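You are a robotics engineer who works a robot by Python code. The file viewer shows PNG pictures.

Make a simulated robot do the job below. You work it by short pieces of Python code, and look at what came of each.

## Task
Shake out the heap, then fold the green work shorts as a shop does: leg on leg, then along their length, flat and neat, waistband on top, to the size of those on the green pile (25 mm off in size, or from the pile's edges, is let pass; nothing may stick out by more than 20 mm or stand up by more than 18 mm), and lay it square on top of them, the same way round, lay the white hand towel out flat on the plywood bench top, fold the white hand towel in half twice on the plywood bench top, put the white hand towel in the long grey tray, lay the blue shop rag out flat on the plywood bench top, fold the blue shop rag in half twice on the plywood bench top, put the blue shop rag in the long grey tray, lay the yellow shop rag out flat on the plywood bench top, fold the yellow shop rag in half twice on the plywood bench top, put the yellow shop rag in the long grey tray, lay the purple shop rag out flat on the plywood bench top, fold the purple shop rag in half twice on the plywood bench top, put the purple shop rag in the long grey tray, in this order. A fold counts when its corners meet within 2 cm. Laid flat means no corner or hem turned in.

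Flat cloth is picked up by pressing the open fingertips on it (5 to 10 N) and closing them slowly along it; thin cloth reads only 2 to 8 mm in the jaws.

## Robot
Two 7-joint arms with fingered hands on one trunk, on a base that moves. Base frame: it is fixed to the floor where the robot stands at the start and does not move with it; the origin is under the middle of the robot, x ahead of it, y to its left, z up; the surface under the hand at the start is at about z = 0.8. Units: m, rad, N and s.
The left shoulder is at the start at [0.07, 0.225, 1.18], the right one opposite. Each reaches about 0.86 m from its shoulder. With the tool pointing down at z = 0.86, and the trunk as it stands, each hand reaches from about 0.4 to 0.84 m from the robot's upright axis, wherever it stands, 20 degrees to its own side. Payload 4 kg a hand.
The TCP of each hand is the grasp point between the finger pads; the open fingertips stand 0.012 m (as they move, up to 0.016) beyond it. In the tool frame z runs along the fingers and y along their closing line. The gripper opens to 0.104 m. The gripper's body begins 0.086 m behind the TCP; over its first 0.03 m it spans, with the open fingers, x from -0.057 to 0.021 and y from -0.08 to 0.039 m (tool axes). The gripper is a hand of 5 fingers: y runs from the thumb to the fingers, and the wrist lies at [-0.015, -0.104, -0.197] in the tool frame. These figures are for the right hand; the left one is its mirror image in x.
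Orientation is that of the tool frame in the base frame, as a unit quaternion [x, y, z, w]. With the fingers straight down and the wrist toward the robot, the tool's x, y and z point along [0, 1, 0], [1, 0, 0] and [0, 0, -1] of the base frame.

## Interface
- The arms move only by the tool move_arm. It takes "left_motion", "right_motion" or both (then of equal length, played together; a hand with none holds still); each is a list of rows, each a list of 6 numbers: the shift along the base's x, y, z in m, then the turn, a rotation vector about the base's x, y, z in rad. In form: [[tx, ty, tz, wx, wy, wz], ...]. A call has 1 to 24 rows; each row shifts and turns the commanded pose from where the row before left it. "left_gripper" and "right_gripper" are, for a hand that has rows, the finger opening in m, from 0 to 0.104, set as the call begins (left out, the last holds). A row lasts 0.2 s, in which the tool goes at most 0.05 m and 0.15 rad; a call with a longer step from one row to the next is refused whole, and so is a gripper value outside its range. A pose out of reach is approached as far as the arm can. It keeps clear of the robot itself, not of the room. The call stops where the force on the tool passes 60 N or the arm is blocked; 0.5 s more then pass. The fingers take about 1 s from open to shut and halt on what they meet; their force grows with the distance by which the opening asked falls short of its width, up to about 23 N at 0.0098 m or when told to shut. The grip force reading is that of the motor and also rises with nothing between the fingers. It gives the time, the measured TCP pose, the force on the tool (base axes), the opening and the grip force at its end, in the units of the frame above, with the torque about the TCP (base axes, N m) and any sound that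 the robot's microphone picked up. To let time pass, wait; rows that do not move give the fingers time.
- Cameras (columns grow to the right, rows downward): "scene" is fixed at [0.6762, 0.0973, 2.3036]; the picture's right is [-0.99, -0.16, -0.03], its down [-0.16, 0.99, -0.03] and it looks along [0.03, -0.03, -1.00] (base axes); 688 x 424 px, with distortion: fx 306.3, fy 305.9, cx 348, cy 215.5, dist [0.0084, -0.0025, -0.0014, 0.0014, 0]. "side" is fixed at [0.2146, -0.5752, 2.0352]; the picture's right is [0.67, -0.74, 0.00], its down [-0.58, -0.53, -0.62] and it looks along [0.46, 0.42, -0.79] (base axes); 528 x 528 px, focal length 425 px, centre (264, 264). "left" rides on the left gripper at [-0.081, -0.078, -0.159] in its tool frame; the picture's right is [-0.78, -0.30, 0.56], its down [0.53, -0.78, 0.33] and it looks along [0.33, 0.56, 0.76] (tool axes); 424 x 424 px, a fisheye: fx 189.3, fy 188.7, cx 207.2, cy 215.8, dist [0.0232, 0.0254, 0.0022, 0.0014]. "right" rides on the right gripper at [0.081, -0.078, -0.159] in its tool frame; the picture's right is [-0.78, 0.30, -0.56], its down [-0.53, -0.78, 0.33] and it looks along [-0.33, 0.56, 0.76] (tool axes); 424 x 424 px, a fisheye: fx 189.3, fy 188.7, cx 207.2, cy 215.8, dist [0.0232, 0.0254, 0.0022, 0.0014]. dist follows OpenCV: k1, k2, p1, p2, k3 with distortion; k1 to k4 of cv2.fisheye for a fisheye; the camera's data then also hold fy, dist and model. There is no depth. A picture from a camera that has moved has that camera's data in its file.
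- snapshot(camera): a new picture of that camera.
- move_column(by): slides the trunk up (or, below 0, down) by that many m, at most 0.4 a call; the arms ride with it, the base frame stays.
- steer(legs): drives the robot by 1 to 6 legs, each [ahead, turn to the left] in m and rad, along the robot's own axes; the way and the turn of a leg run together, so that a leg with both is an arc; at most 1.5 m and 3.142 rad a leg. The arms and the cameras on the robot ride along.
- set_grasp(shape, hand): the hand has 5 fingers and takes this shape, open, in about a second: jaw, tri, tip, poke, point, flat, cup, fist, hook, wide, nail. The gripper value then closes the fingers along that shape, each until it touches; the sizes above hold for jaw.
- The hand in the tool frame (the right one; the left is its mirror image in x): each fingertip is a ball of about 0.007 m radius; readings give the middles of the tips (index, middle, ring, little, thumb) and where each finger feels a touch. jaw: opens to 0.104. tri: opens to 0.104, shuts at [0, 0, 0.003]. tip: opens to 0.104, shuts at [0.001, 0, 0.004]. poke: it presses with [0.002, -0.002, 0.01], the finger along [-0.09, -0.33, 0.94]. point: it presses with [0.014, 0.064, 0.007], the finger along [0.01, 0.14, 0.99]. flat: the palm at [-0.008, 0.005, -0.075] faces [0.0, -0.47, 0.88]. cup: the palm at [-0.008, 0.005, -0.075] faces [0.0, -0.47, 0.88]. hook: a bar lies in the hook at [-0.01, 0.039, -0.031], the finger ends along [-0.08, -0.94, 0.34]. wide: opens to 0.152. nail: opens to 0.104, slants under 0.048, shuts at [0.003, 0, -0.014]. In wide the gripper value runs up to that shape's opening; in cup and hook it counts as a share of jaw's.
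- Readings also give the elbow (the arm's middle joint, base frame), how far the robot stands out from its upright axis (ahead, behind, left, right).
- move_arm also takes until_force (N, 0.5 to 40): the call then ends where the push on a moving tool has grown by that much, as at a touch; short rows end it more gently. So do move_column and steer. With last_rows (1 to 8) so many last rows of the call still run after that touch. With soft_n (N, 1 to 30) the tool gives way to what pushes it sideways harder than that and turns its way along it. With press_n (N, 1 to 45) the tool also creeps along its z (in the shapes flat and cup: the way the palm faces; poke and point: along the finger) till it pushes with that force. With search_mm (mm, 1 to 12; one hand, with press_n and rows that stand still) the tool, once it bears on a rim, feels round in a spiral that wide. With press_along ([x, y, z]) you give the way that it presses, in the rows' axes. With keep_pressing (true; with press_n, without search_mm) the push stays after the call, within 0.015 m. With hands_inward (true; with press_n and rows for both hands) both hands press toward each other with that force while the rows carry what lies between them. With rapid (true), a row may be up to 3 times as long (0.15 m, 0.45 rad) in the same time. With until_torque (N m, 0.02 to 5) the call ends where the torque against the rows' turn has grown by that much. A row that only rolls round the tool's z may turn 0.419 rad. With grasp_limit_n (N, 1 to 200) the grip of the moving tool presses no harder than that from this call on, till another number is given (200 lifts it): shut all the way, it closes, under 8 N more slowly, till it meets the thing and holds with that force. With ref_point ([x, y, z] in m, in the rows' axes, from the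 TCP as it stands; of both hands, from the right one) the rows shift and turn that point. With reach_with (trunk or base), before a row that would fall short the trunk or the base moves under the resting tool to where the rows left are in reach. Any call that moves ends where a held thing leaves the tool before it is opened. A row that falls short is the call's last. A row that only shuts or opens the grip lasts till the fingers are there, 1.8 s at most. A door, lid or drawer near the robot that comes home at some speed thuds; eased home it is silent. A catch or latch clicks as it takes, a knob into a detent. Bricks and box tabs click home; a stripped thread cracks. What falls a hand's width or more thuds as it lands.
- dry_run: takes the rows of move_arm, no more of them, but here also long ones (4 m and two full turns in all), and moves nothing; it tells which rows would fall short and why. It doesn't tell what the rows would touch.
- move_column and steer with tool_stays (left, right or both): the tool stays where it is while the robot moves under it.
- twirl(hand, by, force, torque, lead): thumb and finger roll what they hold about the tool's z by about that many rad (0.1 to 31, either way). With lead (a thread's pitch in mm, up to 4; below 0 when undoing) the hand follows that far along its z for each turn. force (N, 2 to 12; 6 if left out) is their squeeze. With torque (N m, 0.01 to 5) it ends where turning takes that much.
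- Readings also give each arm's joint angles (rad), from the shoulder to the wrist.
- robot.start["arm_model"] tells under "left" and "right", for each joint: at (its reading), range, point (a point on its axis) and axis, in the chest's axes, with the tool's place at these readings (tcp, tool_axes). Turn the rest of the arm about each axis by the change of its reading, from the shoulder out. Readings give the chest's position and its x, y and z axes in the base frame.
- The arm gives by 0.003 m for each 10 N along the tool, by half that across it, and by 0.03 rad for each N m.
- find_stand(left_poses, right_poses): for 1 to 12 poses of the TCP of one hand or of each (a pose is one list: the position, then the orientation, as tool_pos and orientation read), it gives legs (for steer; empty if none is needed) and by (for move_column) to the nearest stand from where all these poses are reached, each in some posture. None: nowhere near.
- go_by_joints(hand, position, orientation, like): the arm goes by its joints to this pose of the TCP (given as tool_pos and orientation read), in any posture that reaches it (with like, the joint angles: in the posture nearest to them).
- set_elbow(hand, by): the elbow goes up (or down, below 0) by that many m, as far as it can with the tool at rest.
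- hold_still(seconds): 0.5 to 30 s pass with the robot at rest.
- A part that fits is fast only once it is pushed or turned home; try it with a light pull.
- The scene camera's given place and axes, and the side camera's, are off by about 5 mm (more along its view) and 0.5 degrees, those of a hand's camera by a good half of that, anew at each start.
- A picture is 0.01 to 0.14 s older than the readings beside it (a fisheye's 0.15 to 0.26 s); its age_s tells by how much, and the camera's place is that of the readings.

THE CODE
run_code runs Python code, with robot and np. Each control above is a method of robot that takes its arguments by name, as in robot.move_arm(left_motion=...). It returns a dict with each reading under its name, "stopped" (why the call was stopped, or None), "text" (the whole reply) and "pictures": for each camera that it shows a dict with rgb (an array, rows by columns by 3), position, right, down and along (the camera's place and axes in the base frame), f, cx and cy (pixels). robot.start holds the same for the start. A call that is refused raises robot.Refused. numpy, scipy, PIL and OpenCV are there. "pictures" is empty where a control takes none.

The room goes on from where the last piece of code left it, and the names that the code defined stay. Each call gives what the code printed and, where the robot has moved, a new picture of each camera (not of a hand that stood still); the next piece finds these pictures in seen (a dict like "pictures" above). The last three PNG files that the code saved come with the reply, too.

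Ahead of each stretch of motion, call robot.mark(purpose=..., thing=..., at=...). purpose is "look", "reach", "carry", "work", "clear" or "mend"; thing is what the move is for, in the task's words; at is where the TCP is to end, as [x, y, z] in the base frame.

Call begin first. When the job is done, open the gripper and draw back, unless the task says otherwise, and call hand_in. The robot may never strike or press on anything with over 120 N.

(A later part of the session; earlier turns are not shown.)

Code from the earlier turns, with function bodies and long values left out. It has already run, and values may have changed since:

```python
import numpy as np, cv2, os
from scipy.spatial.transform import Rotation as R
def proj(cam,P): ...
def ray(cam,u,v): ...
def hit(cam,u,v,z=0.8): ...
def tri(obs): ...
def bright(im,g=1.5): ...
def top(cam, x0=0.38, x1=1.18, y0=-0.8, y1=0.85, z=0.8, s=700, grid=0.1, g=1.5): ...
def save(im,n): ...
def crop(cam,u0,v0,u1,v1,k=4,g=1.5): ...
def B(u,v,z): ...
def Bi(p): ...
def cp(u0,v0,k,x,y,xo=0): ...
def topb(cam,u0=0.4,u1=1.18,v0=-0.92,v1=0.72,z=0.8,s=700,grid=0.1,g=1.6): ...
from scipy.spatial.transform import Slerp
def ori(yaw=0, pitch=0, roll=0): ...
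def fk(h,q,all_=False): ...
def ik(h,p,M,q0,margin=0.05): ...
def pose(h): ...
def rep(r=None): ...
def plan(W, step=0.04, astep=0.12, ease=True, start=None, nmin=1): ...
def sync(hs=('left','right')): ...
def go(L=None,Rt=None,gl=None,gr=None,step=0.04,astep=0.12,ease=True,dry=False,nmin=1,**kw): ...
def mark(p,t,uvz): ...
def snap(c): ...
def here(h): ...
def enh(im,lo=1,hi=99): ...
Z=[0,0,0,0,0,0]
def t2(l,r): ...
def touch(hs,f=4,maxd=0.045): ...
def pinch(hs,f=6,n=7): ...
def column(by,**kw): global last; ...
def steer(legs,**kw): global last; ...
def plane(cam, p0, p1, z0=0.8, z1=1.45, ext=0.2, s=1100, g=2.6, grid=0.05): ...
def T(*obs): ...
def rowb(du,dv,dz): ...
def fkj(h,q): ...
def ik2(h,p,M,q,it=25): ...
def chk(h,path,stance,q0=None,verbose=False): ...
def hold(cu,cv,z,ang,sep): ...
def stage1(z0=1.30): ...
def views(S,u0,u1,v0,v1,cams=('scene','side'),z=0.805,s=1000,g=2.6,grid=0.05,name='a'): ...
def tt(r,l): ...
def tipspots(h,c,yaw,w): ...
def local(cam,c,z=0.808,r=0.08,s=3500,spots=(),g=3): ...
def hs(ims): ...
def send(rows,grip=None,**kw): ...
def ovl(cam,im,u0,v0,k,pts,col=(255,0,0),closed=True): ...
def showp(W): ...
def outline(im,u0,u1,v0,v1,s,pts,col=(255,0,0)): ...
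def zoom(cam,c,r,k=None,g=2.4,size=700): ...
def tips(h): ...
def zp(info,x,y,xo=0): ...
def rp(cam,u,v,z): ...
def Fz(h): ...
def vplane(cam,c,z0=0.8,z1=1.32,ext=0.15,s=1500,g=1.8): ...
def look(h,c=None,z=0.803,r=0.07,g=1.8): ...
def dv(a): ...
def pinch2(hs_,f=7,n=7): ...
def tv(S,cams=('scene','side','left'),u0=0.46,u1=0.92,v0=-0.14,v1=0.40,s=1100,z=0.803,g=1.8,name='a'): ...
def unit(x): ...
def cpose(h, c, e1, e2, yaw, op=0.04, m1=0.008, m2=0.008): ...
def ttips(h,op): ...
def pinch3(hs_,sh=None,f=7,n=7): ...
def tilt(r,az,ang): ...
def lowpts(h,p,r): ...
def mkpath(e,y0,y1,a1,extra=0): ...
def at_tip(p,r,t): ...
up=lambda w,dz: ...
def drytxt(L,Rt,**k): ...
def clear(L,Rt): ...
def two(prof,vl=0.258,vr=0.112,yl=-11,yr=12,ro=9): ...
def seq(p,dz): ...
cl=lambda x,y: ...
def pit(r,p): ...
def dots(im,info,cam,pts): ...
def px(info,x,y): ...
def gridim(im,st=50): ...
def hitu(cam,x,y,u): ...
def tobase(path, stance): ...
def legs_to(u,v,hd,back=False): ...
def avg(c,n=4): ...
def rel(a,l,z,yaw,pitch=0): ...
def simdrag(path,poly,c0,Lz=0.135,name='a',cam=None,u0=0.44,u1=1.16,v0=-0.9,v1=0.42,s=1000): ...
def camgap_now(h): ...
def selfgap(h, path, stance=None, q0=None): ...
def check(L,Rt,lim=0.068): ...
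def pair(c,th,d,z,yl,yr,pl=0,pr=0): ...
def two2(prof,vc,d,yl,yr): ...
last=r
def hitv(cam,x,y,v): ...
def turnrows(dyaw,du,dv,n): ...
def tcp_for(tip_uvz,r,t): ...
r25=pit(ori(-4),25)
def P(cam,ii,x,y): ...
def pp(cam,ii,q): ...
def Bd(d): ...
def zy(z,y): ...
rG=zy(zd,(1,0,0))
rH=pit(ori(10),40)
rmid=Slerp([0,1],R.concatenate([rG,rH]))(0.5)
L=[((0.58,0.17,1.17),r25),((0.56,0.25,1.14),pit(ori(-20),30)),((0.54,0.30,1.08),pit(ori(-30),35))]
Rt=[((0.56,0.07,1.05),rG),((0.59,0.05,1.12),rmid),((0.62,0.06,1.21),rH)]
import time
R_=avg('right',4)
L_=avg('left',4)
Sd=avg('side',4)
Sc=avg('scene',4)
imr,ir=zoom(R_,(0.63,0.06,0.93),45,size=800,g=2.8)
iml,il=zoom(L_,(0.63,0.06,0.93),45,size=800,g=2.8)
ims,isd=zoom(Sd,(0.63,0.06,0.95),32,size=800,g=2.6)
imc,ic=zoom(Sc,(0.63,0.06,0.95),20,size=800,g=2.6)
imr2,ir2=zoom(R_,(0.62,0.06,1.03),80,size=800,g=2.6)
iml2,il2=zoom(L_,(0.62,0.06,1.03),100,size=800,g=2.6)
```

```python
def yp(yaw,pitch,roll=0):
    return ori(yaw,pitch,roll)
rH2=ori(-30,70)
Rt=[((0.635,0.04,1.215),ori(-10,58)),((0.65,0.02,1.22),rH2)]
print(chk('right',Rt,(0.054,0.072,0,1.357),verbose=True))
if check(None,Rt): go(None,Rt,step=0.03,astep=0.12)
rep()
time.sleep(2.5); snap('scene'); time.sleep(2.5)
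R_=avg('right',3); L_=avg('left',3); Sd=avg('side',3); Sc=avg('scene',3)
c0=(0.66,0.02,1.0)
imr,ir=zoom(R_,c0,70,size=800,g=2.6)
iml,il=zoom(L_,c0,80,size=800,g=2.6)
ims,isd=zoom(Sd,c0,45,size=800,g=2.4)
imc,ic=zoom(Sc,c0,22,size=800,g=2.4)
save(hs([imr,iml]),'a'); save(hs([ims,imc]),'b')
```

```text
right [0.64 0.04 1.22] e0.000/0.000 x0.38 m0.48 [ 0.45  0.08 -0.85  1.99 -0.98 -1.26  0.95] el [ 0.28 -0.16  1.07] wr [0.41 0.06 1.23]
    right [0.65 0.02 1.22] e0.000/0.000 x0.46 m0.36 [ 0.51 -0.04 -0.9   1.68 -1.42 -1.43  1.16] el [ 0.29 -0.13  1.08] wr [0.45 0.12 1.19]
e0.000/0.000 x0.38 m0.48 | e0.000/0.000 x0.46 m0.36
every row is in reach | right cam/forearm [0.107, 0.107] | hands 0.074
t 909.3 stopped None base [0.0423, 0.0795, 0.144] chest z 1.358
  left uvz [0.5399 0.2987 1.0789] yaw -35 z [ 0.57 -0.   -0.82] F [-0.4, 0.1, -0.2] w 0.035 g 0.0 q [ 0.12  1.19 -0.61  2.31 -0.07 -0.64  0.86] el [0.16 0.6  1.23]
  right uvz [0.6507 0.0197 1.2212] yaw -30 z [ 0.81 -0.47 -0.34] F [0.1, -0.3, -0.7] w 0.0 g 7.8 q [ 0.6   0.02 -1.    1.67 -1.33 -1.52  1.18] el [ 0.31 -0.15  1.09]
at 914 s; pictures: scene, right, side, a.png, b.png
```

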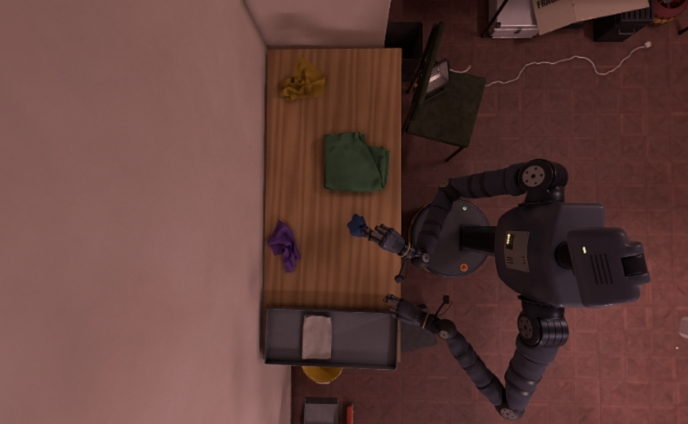

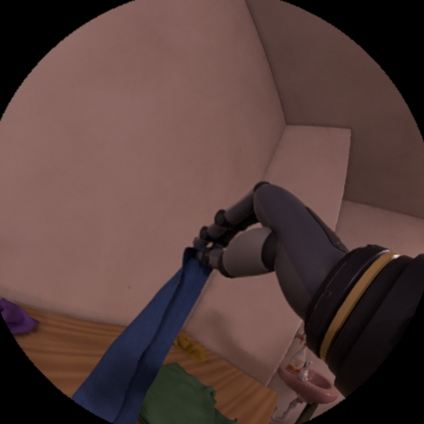

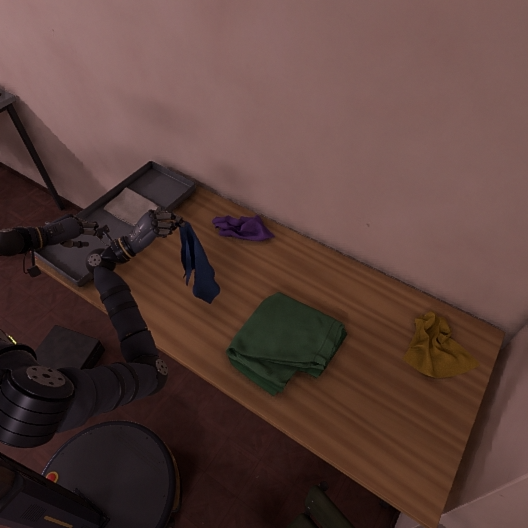

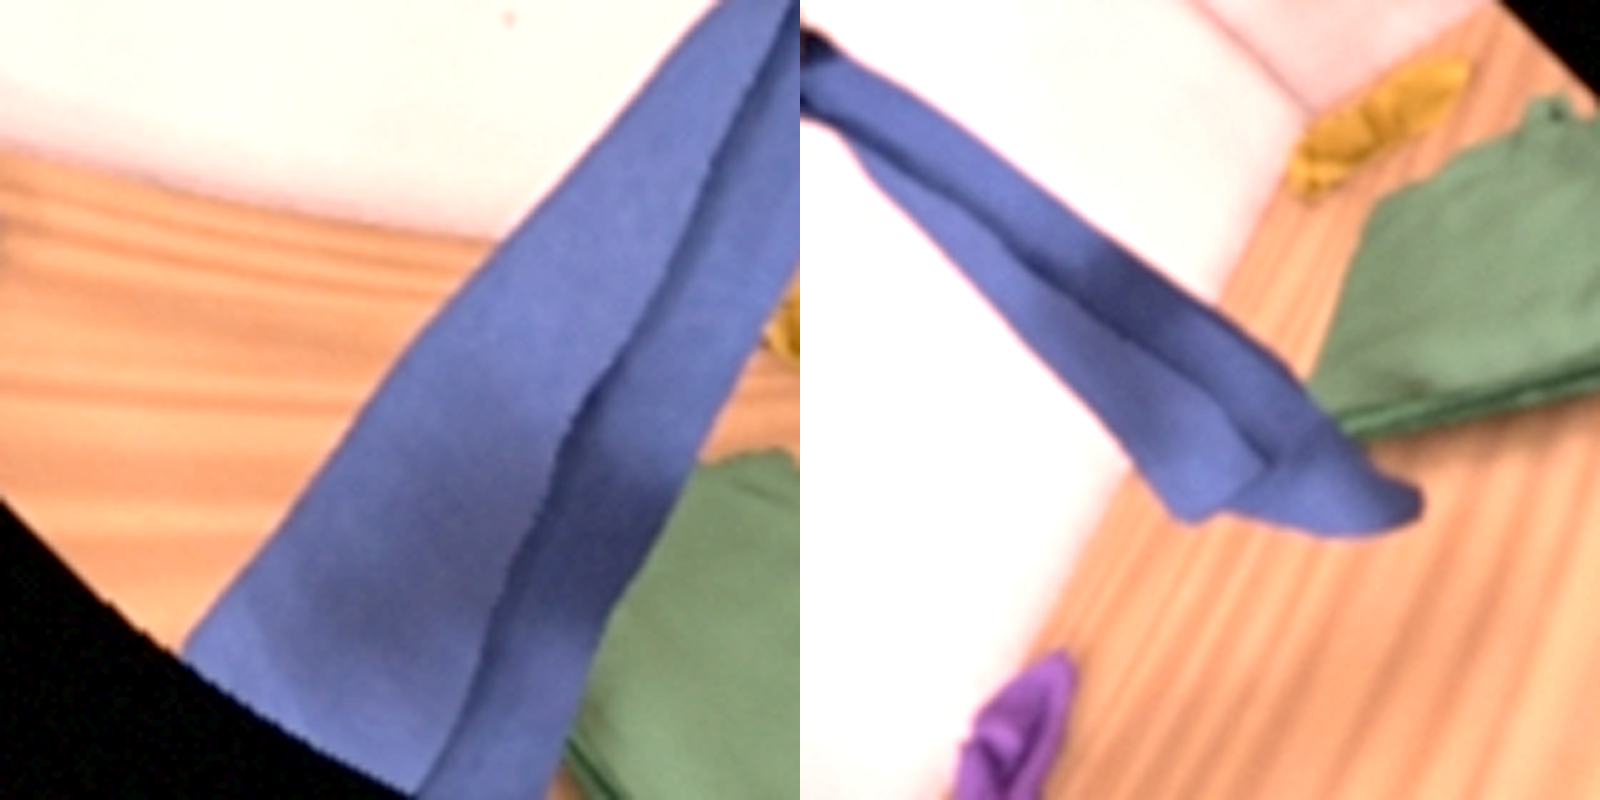

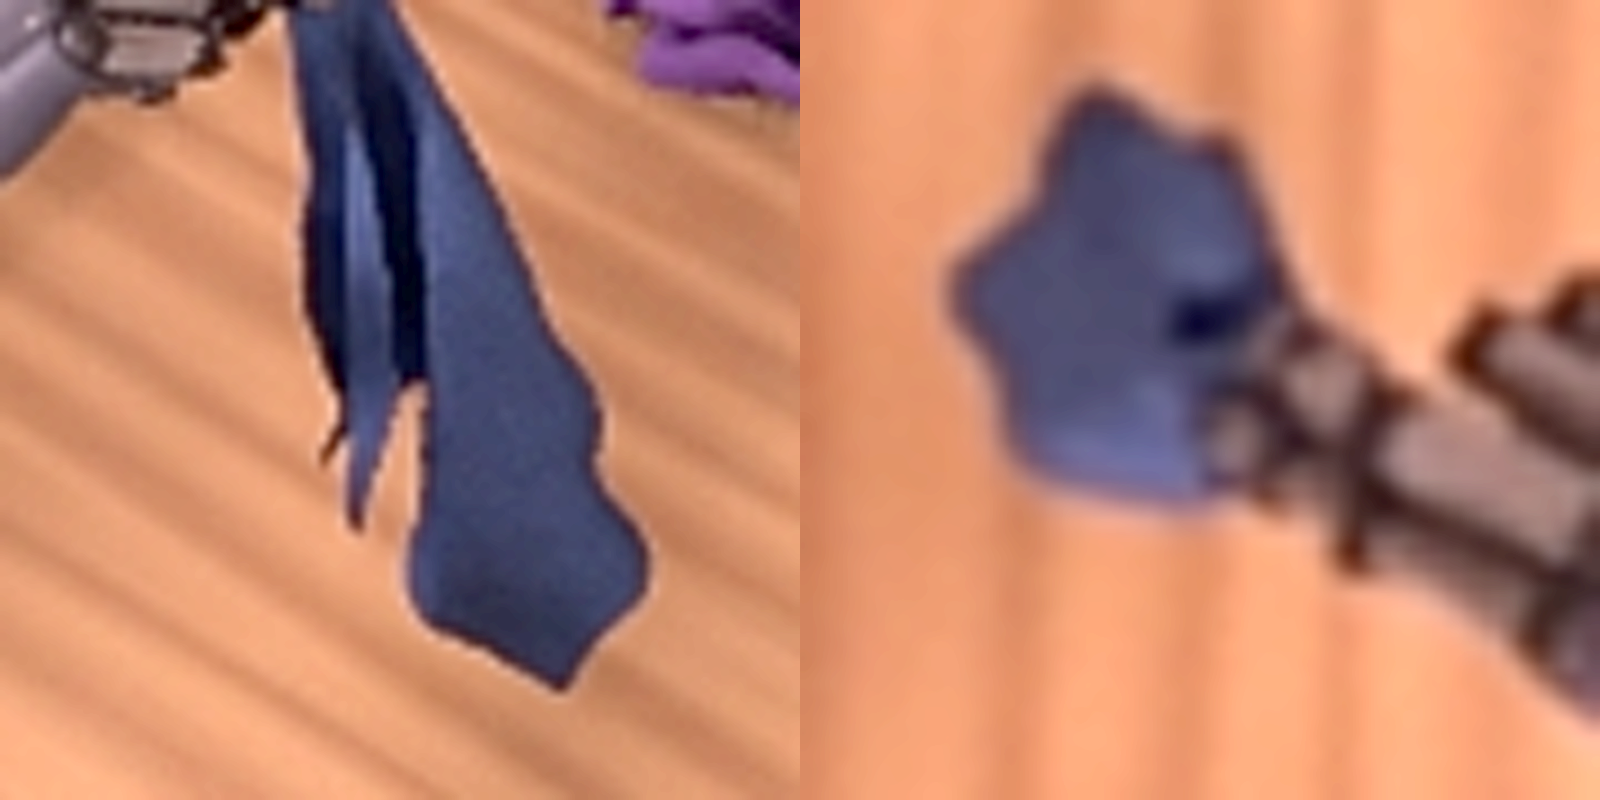

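```python
L_=avg('left',10); Sd=avg('side',8)
iml2,il2=zoom(L_,(0.62,0.02,0.96),32,size=800,g=3.2)
ims2,isd2=zoom(Sd,(0.62,0.02,0.97),20,size=800,g=2.8)
save(hs([iml2,ims2]),'a')
print('c4',T(P(L_,il,470,467),P(Sd,isd,325,462)))
print('c2',T(P(L_,il,545,440),P(Sd,isd,357,530)))
```

```text
c4 (array([0.6358, 0.0406, 0.9765]), array([0.002, 0.002]))
c2 (array([0.6219, 0.0177, 0.9633]), array([0.0057, 0.0057]))
at 914 s; pictures: a.png
```

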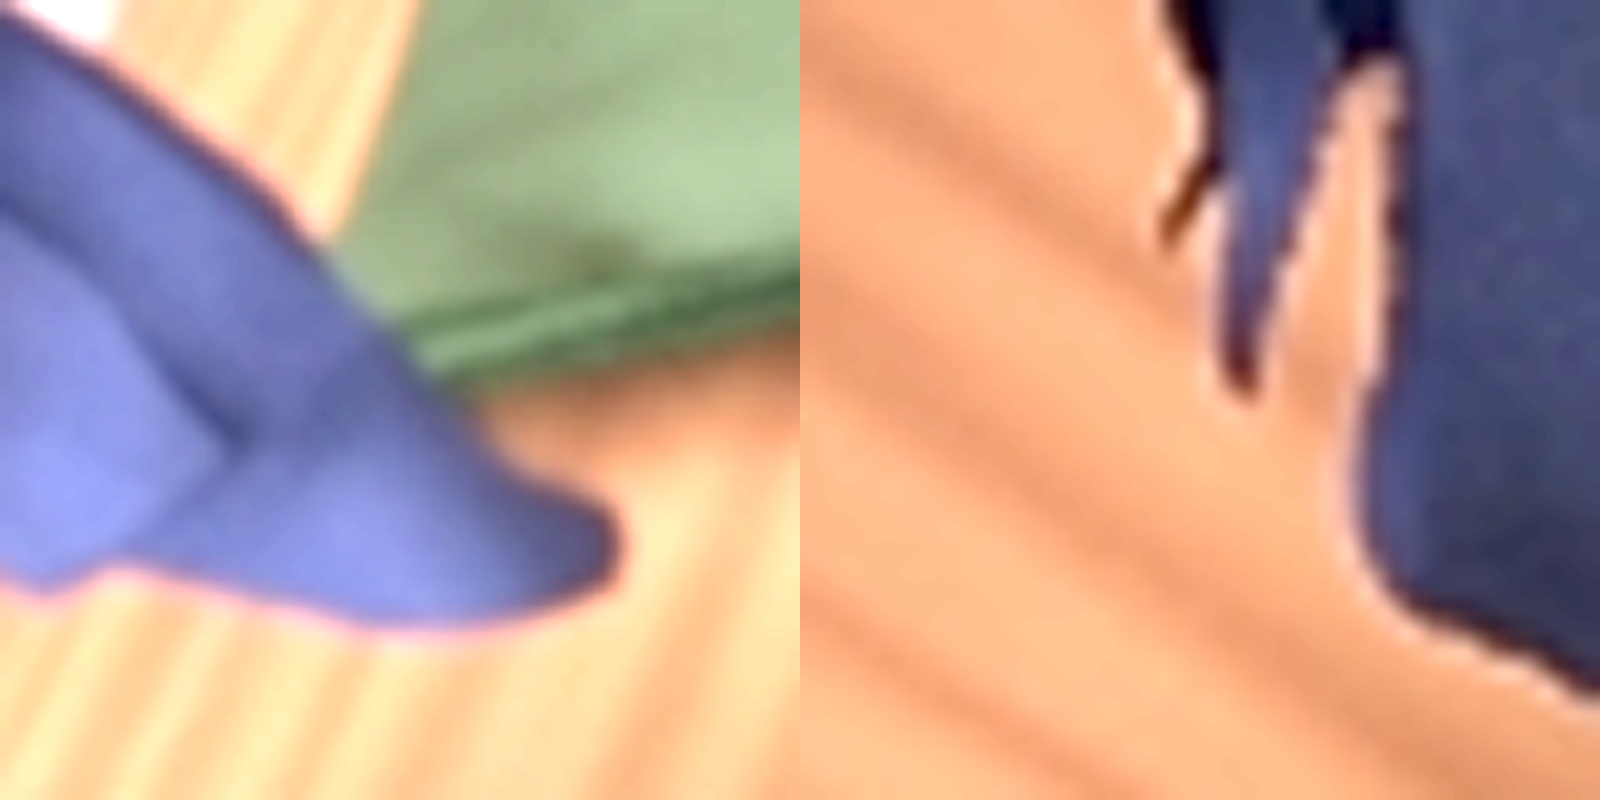

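```python
def lvl(az,el,roll):
    # fingers point along azimuth/elevation; roll 0 = thumb under, +90 = thumb on the left, -90 = thumb on the right
    return ori(az,90+el)*R.from_euler('z',np.radians(roll))
for ro in (0,90): print(np.round([Bi(B(0,0,0)+lvl(0,0,ro).as_matrix()[:,k]) for k in range(3)],2).tolist())
for az,el,ro in ((-10,-20,90),(-20,-20,80),(0,-20,100)):
    Rt=[((0.655,0.0,1.225),lvl((az-30)/2,-20,ro/2)),((0.66,-0.02,1.23),lvl(az,el,ro))]
    print(az,el,ro,chk('right',Rt,(0.054,0.072,0,1.357)),check(None,Rt))
```

```text
[[-0.0, 1.0, -0.0], [0.0, 0.0, 1.0], [1.0, 0.0, -0.0]]
[[0.0, 0.0, 1.0], [0.0, -1.0, 0.0], [1.0, 0.0, -0.0]]
every row is in reach | right cam/forearm [0.107, 0.107] | hands 0.075
-10 -20 90 e0.000/0.000 x0.48 m0.25 | e0.000/0.000 x0.46 m0.11 True
every row is in reach | right cam/forearm [0.107, 0.107] | hands 0.075
-20 -20 80 e0.000/0.000 x0.49 m0.24 | e0.000/0.000 x0.49 m0.08 True
every row is in reach | right cam/forearm [0.107, 0.107] | hands 0.076
0 -20 100 e0.000/0.000 x0.46 m0.27 | e0.000/0.000 x0.43 m0.13 True
at 914 s; pictures: scene, side
```

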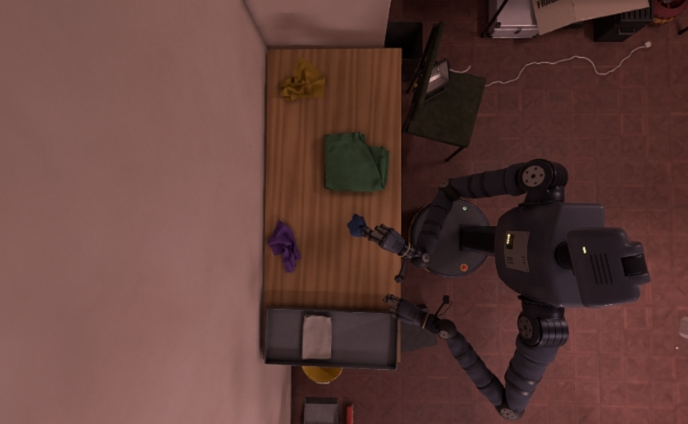

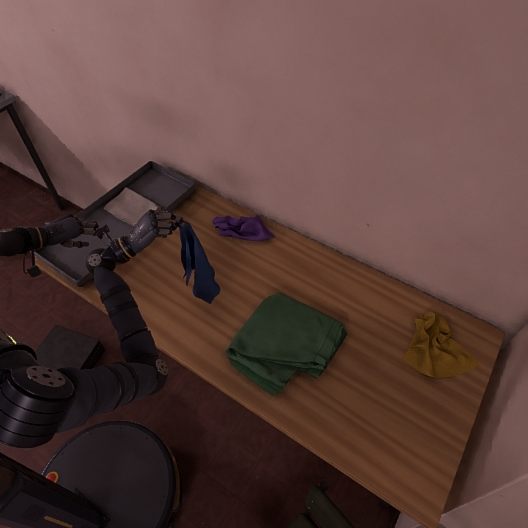

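```python
rH3=lvl(-10,-20,90)
Rt=[((0.655,0.0,1.225),lvl(-20,-20,45)),((0.66,-0.02,1.23),rH3)]
rLs=lvl(-45,-10,-90)
rm=Slerp([0,1],R.concatenate([pose('left')[1],rLs]))(0.5)
L=[((0.54,0.22,1.02),rm),((0.55,0.12,0.975),rLs)]
print(chk('left',L,(0.054,0.072,0,1.357),verbose=True))
if check(L,Rt): go(L,Rt,gl=0.035,step=0.03,astep=0.12)
rep()
time.sleep(2.5); snap('scene'); time.sleep(2.5)
R_=avg('right',3); L_=avg('left',5); Sd=avg('side',4); Sc=avg('scene',4)
c0=(0.66,-0.01,1.0)
iml,il=zoom(L_,c0,80,size=800,g=2.8)
ims,isd=zoom(Sd,c0,40,size=800,g=2.4)
imc,ic=zoom(Sc,c0,22,size=800,g=2.4)
save(iml,'a'); save(hs([ims,imc]),'b')
```

```text
left [0.54 0.22 1.02] e0.000/0.000 x0.35 m0.40 [-0.22  0.57 -0.36  2.11 -0.34 -0.4   1.37] el [0.08 0.47 1.08] wr [0.35 0.31 1.09]
    left [0.55 0.12 0.98] e0.000/0.000 x0.44 m0.22 [-0.34 -0.19 -0.18  1.78 -0.39 -0.04  1.62] el [0.03 0.23 1.05] wr [0.34 0.19 0.99]
e0.000/0.000 x0.35 m0.40 | e0.000/0.000 x0.44 m0.22
every row is in reach | left cam/forearm [0.107, 0.107] | right cam/forearm [0.107, 0.107] | hands 0.076
t 918.2 stopped None base [0.0423, 0.0795, 0.144] chest z 1.3579
  left uvz [0.5508 0.1187 0.974 ] yaw 45 z [ 0.7  -0.7  -0.17] F [-1.0, 0.5, -0.1] w 0.035 g 0.1 q [-0.29 -0.02 -0.33  1.77 -1.34 -0.21  2.72] el [0.05 0.29 1.03]
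  right uvz [ 0.6615 -0.0221  1.23  ] yaw -100 z [ 0.93 -0.16 -0.34] F [0.2, 0.8, 0.5] w 0.0 g 7.9 q [ 0.75 -0.07 -0.84  1.66 -0.92 -2.01  2.4 ] el [ 0.35 -0.12  1.12]
at 921 s; pictures: scene, right, left, side, a.png, b.png
```

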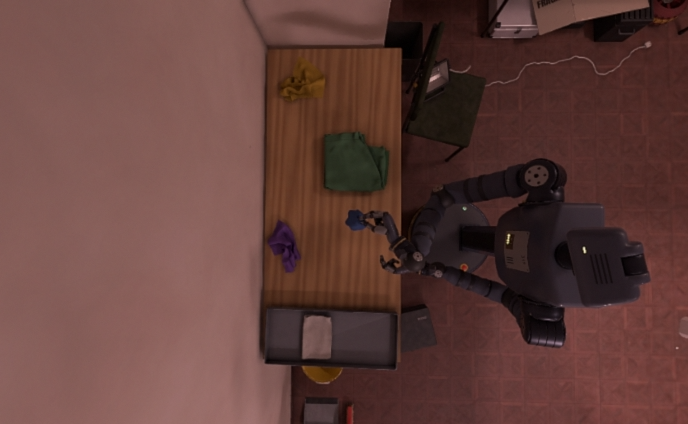

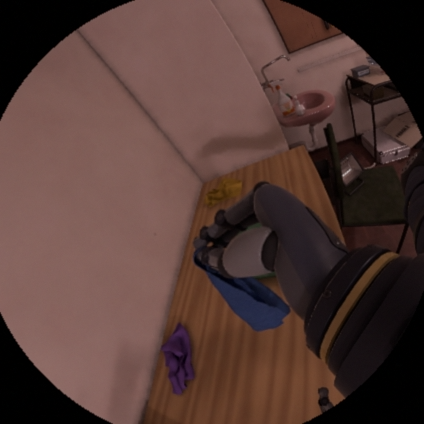

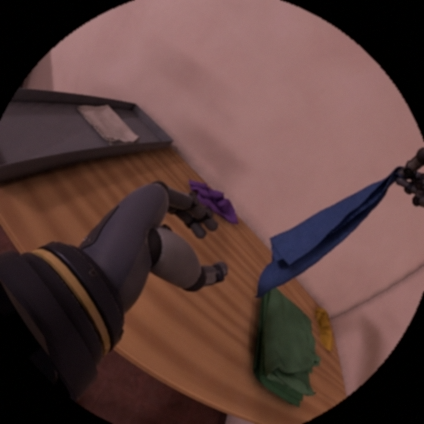

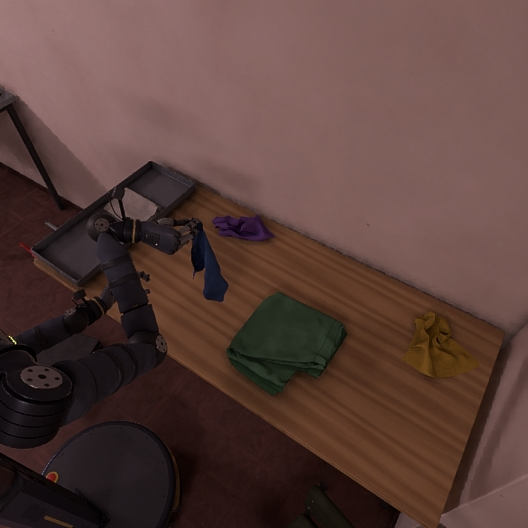

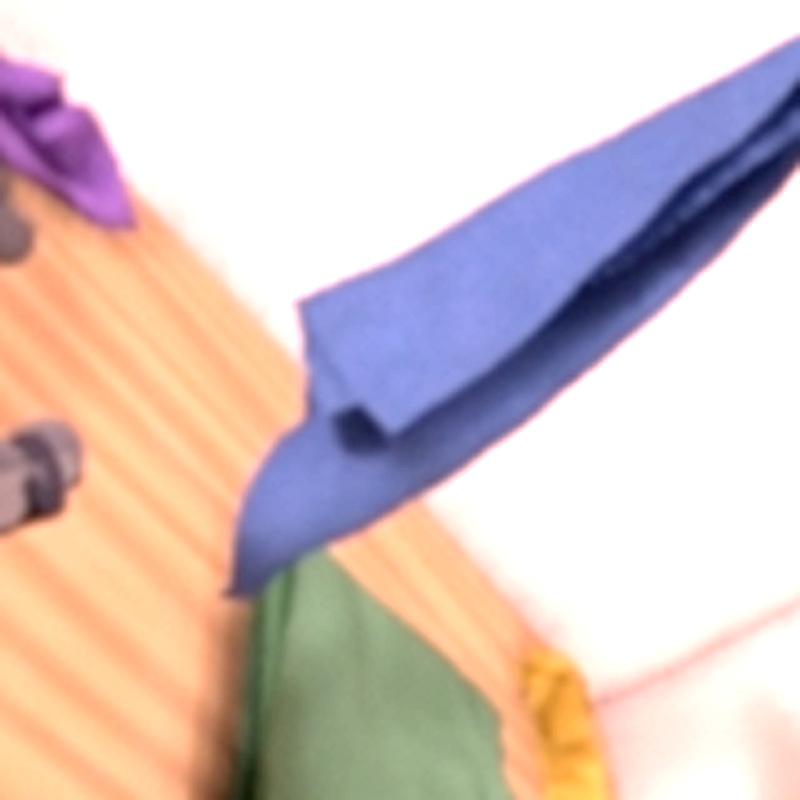

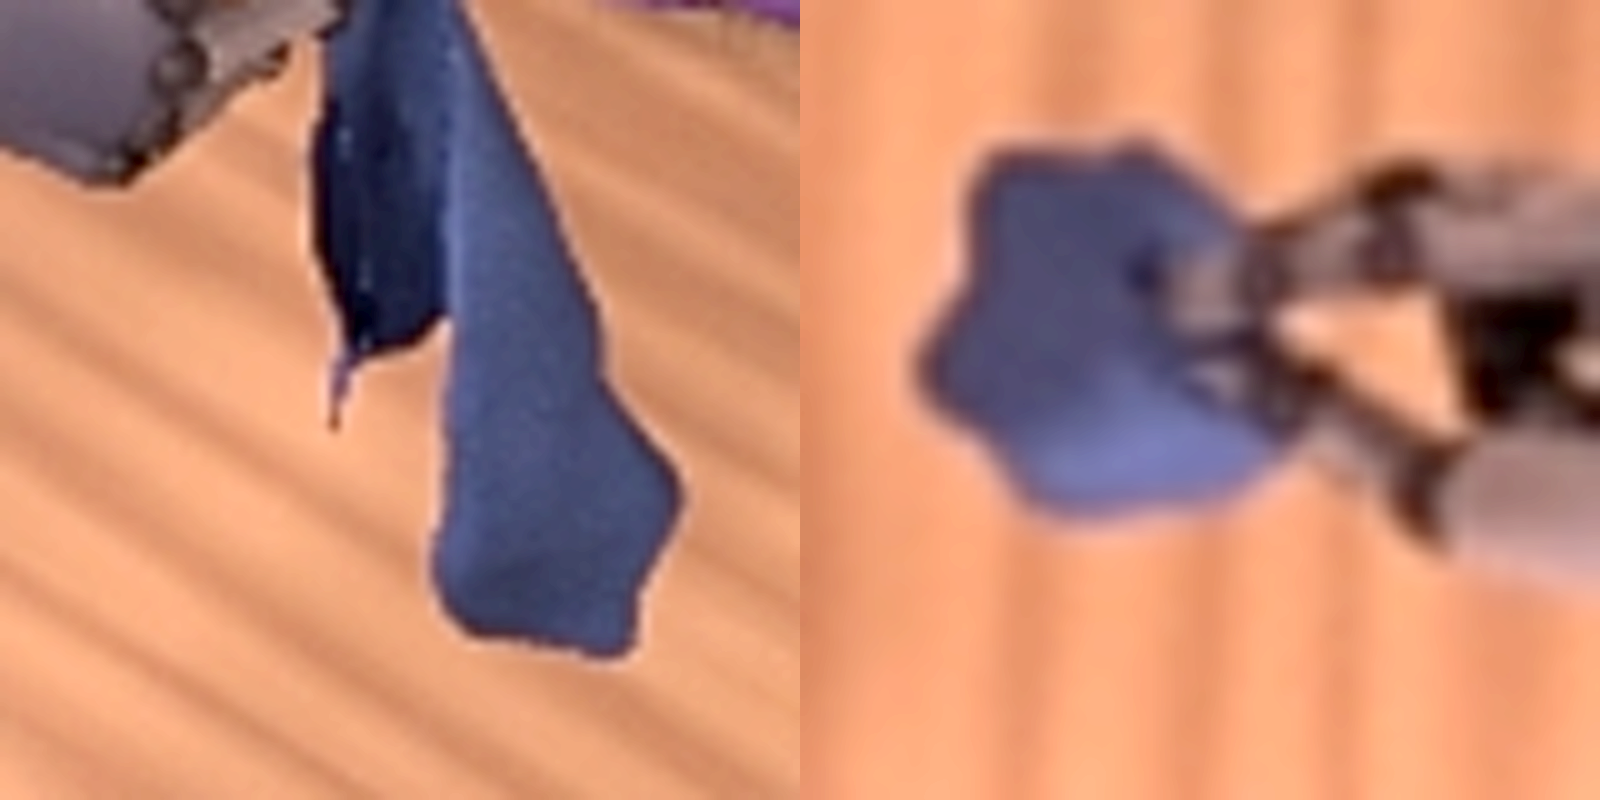

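```python
for az,el,ro in ((-40,-15,-80),(-35,-10,-70),(-45,0,-90)):
    Rt=[((0.66,-0.015,1.23),lvl(-18,-20,45)),((0.665,-0.01,1.23),lvl(-28,-18,0)),((0.67,-0.005,1.235),lvl((az-28)/2,-16,ro/2)),((0.675,0.0,1.24),lvl(az,el,ro))]
    print(az,el,ro); print(chk('right',Rt,(0.054,0.072,0,1.357),verbose=True)); print(check(None,Rt))
```

```text
-40 -15 -80
    right [ 0.66 -0.02  1.23] e0.000/0.000 x0.46 m0.30 [ 0.61 -0.03 -0.88  1.66 -1.29 -1.71  1.81] el [ 0.32 -0.13  1.09] wr [0.48 0.11 1.22]
    right [ 0.66 -0.01  1.23] e0.000/0.000 x0.44 m0.52 [ 0.59  0.11 -0.96  1.74 -1.3  -1.45  1.2 ] el [ 0.32 -0.17  1.09] wr [0.46 0.08 1.19]
    right [ 0.67 -0.    1.24] e0.000/0.000 x0.41 m0.63 [ 0.65  0.23 -0.97  1.89 -0.96 -1.29  0.49] el [ 0.33 -0.21  1.11] wr [0.45 0.05 1.22]
    right [0.68 0.   1.24] e0.000/0.000 x0.40 m0.57 [ 0.82  0.25 -0.97  1.94 -0.43 -1.43 -0.25] el [ 0.37 -0.22  1.15] wr [0.46 0.04 1.29]
e0.000/0.000 x0.46 m0.30 | e0.000/0.000 x0.44 m0.52 | e0.000/0.000 x0.41 m0.63 | e0.000/0.000 x0.40 m0.57
every row is in reach | right cam/forearm [0.107, 0.107, 0.107, 0.106] | hands 0.096
True
-35 -10 -70
    right [ 0.66 -0.02  1.23] e0.000/0.000 x0.46 m0.30 [ 0.61 -0.03 -0.88  1.66 -1.29 -1.71  1.81] el [ 0.32 -0.13  1.09] wr [0.48 0.11 1.22]
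    right [ 0.66 -0.01  1.23] e0.000/0.000 x0.44 m0.52 [ 0.59  0.11 -0.96  1.74 -1.3  -1.45  1.2 ] el [ 0.32 -0.17  1.09] wr [0.46 0.08 1.19]
    right [ 0.67 -0.    1.24] e0.000/0.000 x0.41 m0.63 [ 0.64  0.25 -0.98  1.89 -1.   -1.27  0.6 ] el [ 0.33 -0.22  1.1 ] wr [0.45 0.04 1.22]
    right [0.68 0.   1.24] e0.000/0.000 x0.39 m0.56 [ 0.78  0.33 -1.03  1.96 -0.6  -1.28 -0.03] el [ 0.35 -0.24  1.14] wr [0.45 0.03 1.25]
e0.000/0.000 x0.46 m0.30 | e0.000/0.000 x0.44 m0.52 | e0.000/0.000 x0.41 m0.63 | e0.000/0.000 x0.39 m0.56
every row is in reach | right cam/forearm [0.107, 0.107, 0.107, 0.107] | hands 0.096
True
-45 0 -90
    right [ 0.66 -0.02  1.23] e0.000/0.000 x0.46 m0.30 [ 0.61 -0.03 -0.88  1.66 -1.29 -1.71  1.81] el [ 0.32 -0.13  1.09] wr [0.48 0.11 1.22]
    right [ 0.66 -0.01  1.23] e0.000/0.000 x0.44 m0.52 [ 0.59  0.11 -0.96  1.74 -1.3  -1.45  1.2 ] el [ 0.32 -0.17  1.09] wr [0.46 0.08 1.19]
    right [ 0.67 -0.    1.24] e0.000/0.000 x0.41 m0.62 [ 0.66  0.22 -0.97  1.89 -0.92 -1.31  0.39] el [ 0.33 -0.21  1.11] wr [0.45 0.05 1.23]
    right [0.68 0.   1.24] e0.000/0.000 x0.42 m0.56 [ 0.82  0.22 -1.07  1.86 -0.62 -1.45 -0.42] el [ 0.37 -0.21  1.14] wr [0.46 0.07 1.25]
e0.000/0.000 x0.46 m0.30 | e0.000/0.000 x0.44 m0.52 | e0.000/0.000 x0.41 m0.62 | e0.000/0.000 x0.42 m0.56
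every row is in reach | right cam/forearm [0.107, 0.107, 0.107, 0.103] | hands 0.096
True
at 921 s; pictures: scene, side
```

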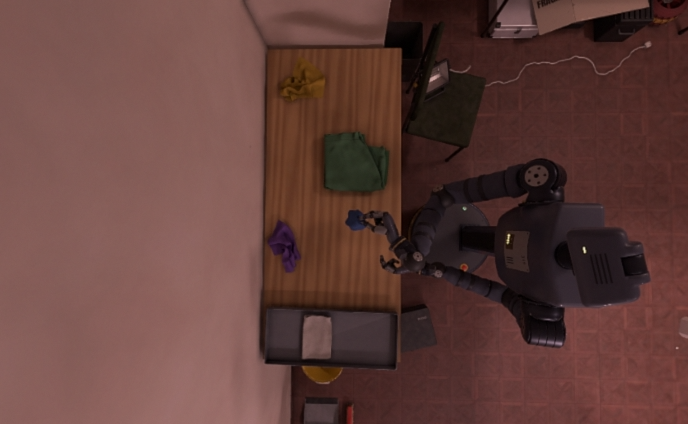

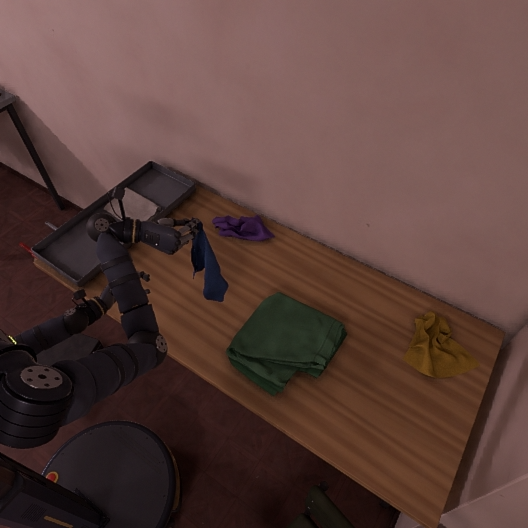

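```python
rH4=lvl(-45,-5,-85)
Rt=[((0.66,-0.015,1.23),lvl(-18,-20,45)),((0.665,-0.01,1.23),lvl(-28,-18,0)),((0.67,-0.005,1.24),lvl(-37,-14,-45)),((0.675,0.0,1.26),rH4)]
if check(None,Rt):
    go(None,Rt,step=0.03,astep=0.145)
    send({'right':[rowb(0.0,0,0.07),Z,rowb(0.0,0,-0.09),Z]},rapid=True)
rep(); print(last['right_fingertips'])
time.sleep(2.5); snap('scene'); time.sleep(2.5); snap('scene'); time.sleep(2.5)
R_=avg('right',3); L_=avg('left',5); Sd=avg('side',4); Sc=avg('scene',4)
c0=(0.68,-0.01,1.02)
iml,il=zoom(L_,c0,80,size=800,g=2.8)
imr,ir=zoom(R_,c0,80,size=800,g=2.8)
ims,isd=zoom(Sd,c0,45,size=800,g=2.4)
imc,ic=zoom(Sc,c0,22,size=800,g=2.4)
save(hs([iml,imr]),'a'); save(hs([ims,imc]),'b')
```

```text
every row is in reach | right cam/forearm [0.107, 0.107, 0.107, 0.103] | hands 0.096
t 927.6 stopped None base [0.0423, 0.0795, 0.144] chest z 1.3578
  left uvz [0.5505 0.1191 0.9741] yaw 45 z [ 0.7  -0.7  -0.17] F [0.3, -0.7, -0.4] w 0.035 g 0.1 q [-0.29 -0.02 -0.33  1.77 -1.34 -0.21  2.72] el [0.05 0.28 1.04]
  right uvz [0.6742 0.0016 1.2397] yaw 45 z [ 0.7  -0.7  -0.09] F [-0.4, 0.4, -0.3] w 0.0 g 7.4 q [ 1.15  0.32 -1.4   1.85 -0.37 -1.61 -0.01] el [ 0.41 -0.24  1.23]
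[[0.0084, 0.0008, 0.0042], [-0.0091, -0.0001, 0.0042], [-0.0248, -0.0046, -0.0657], [-0.0365, -0.005, -0.071], [0.0005, -0.0058, 0.0034]]
at 929 s; pictures: scene, right, side, a.png, b.png
```

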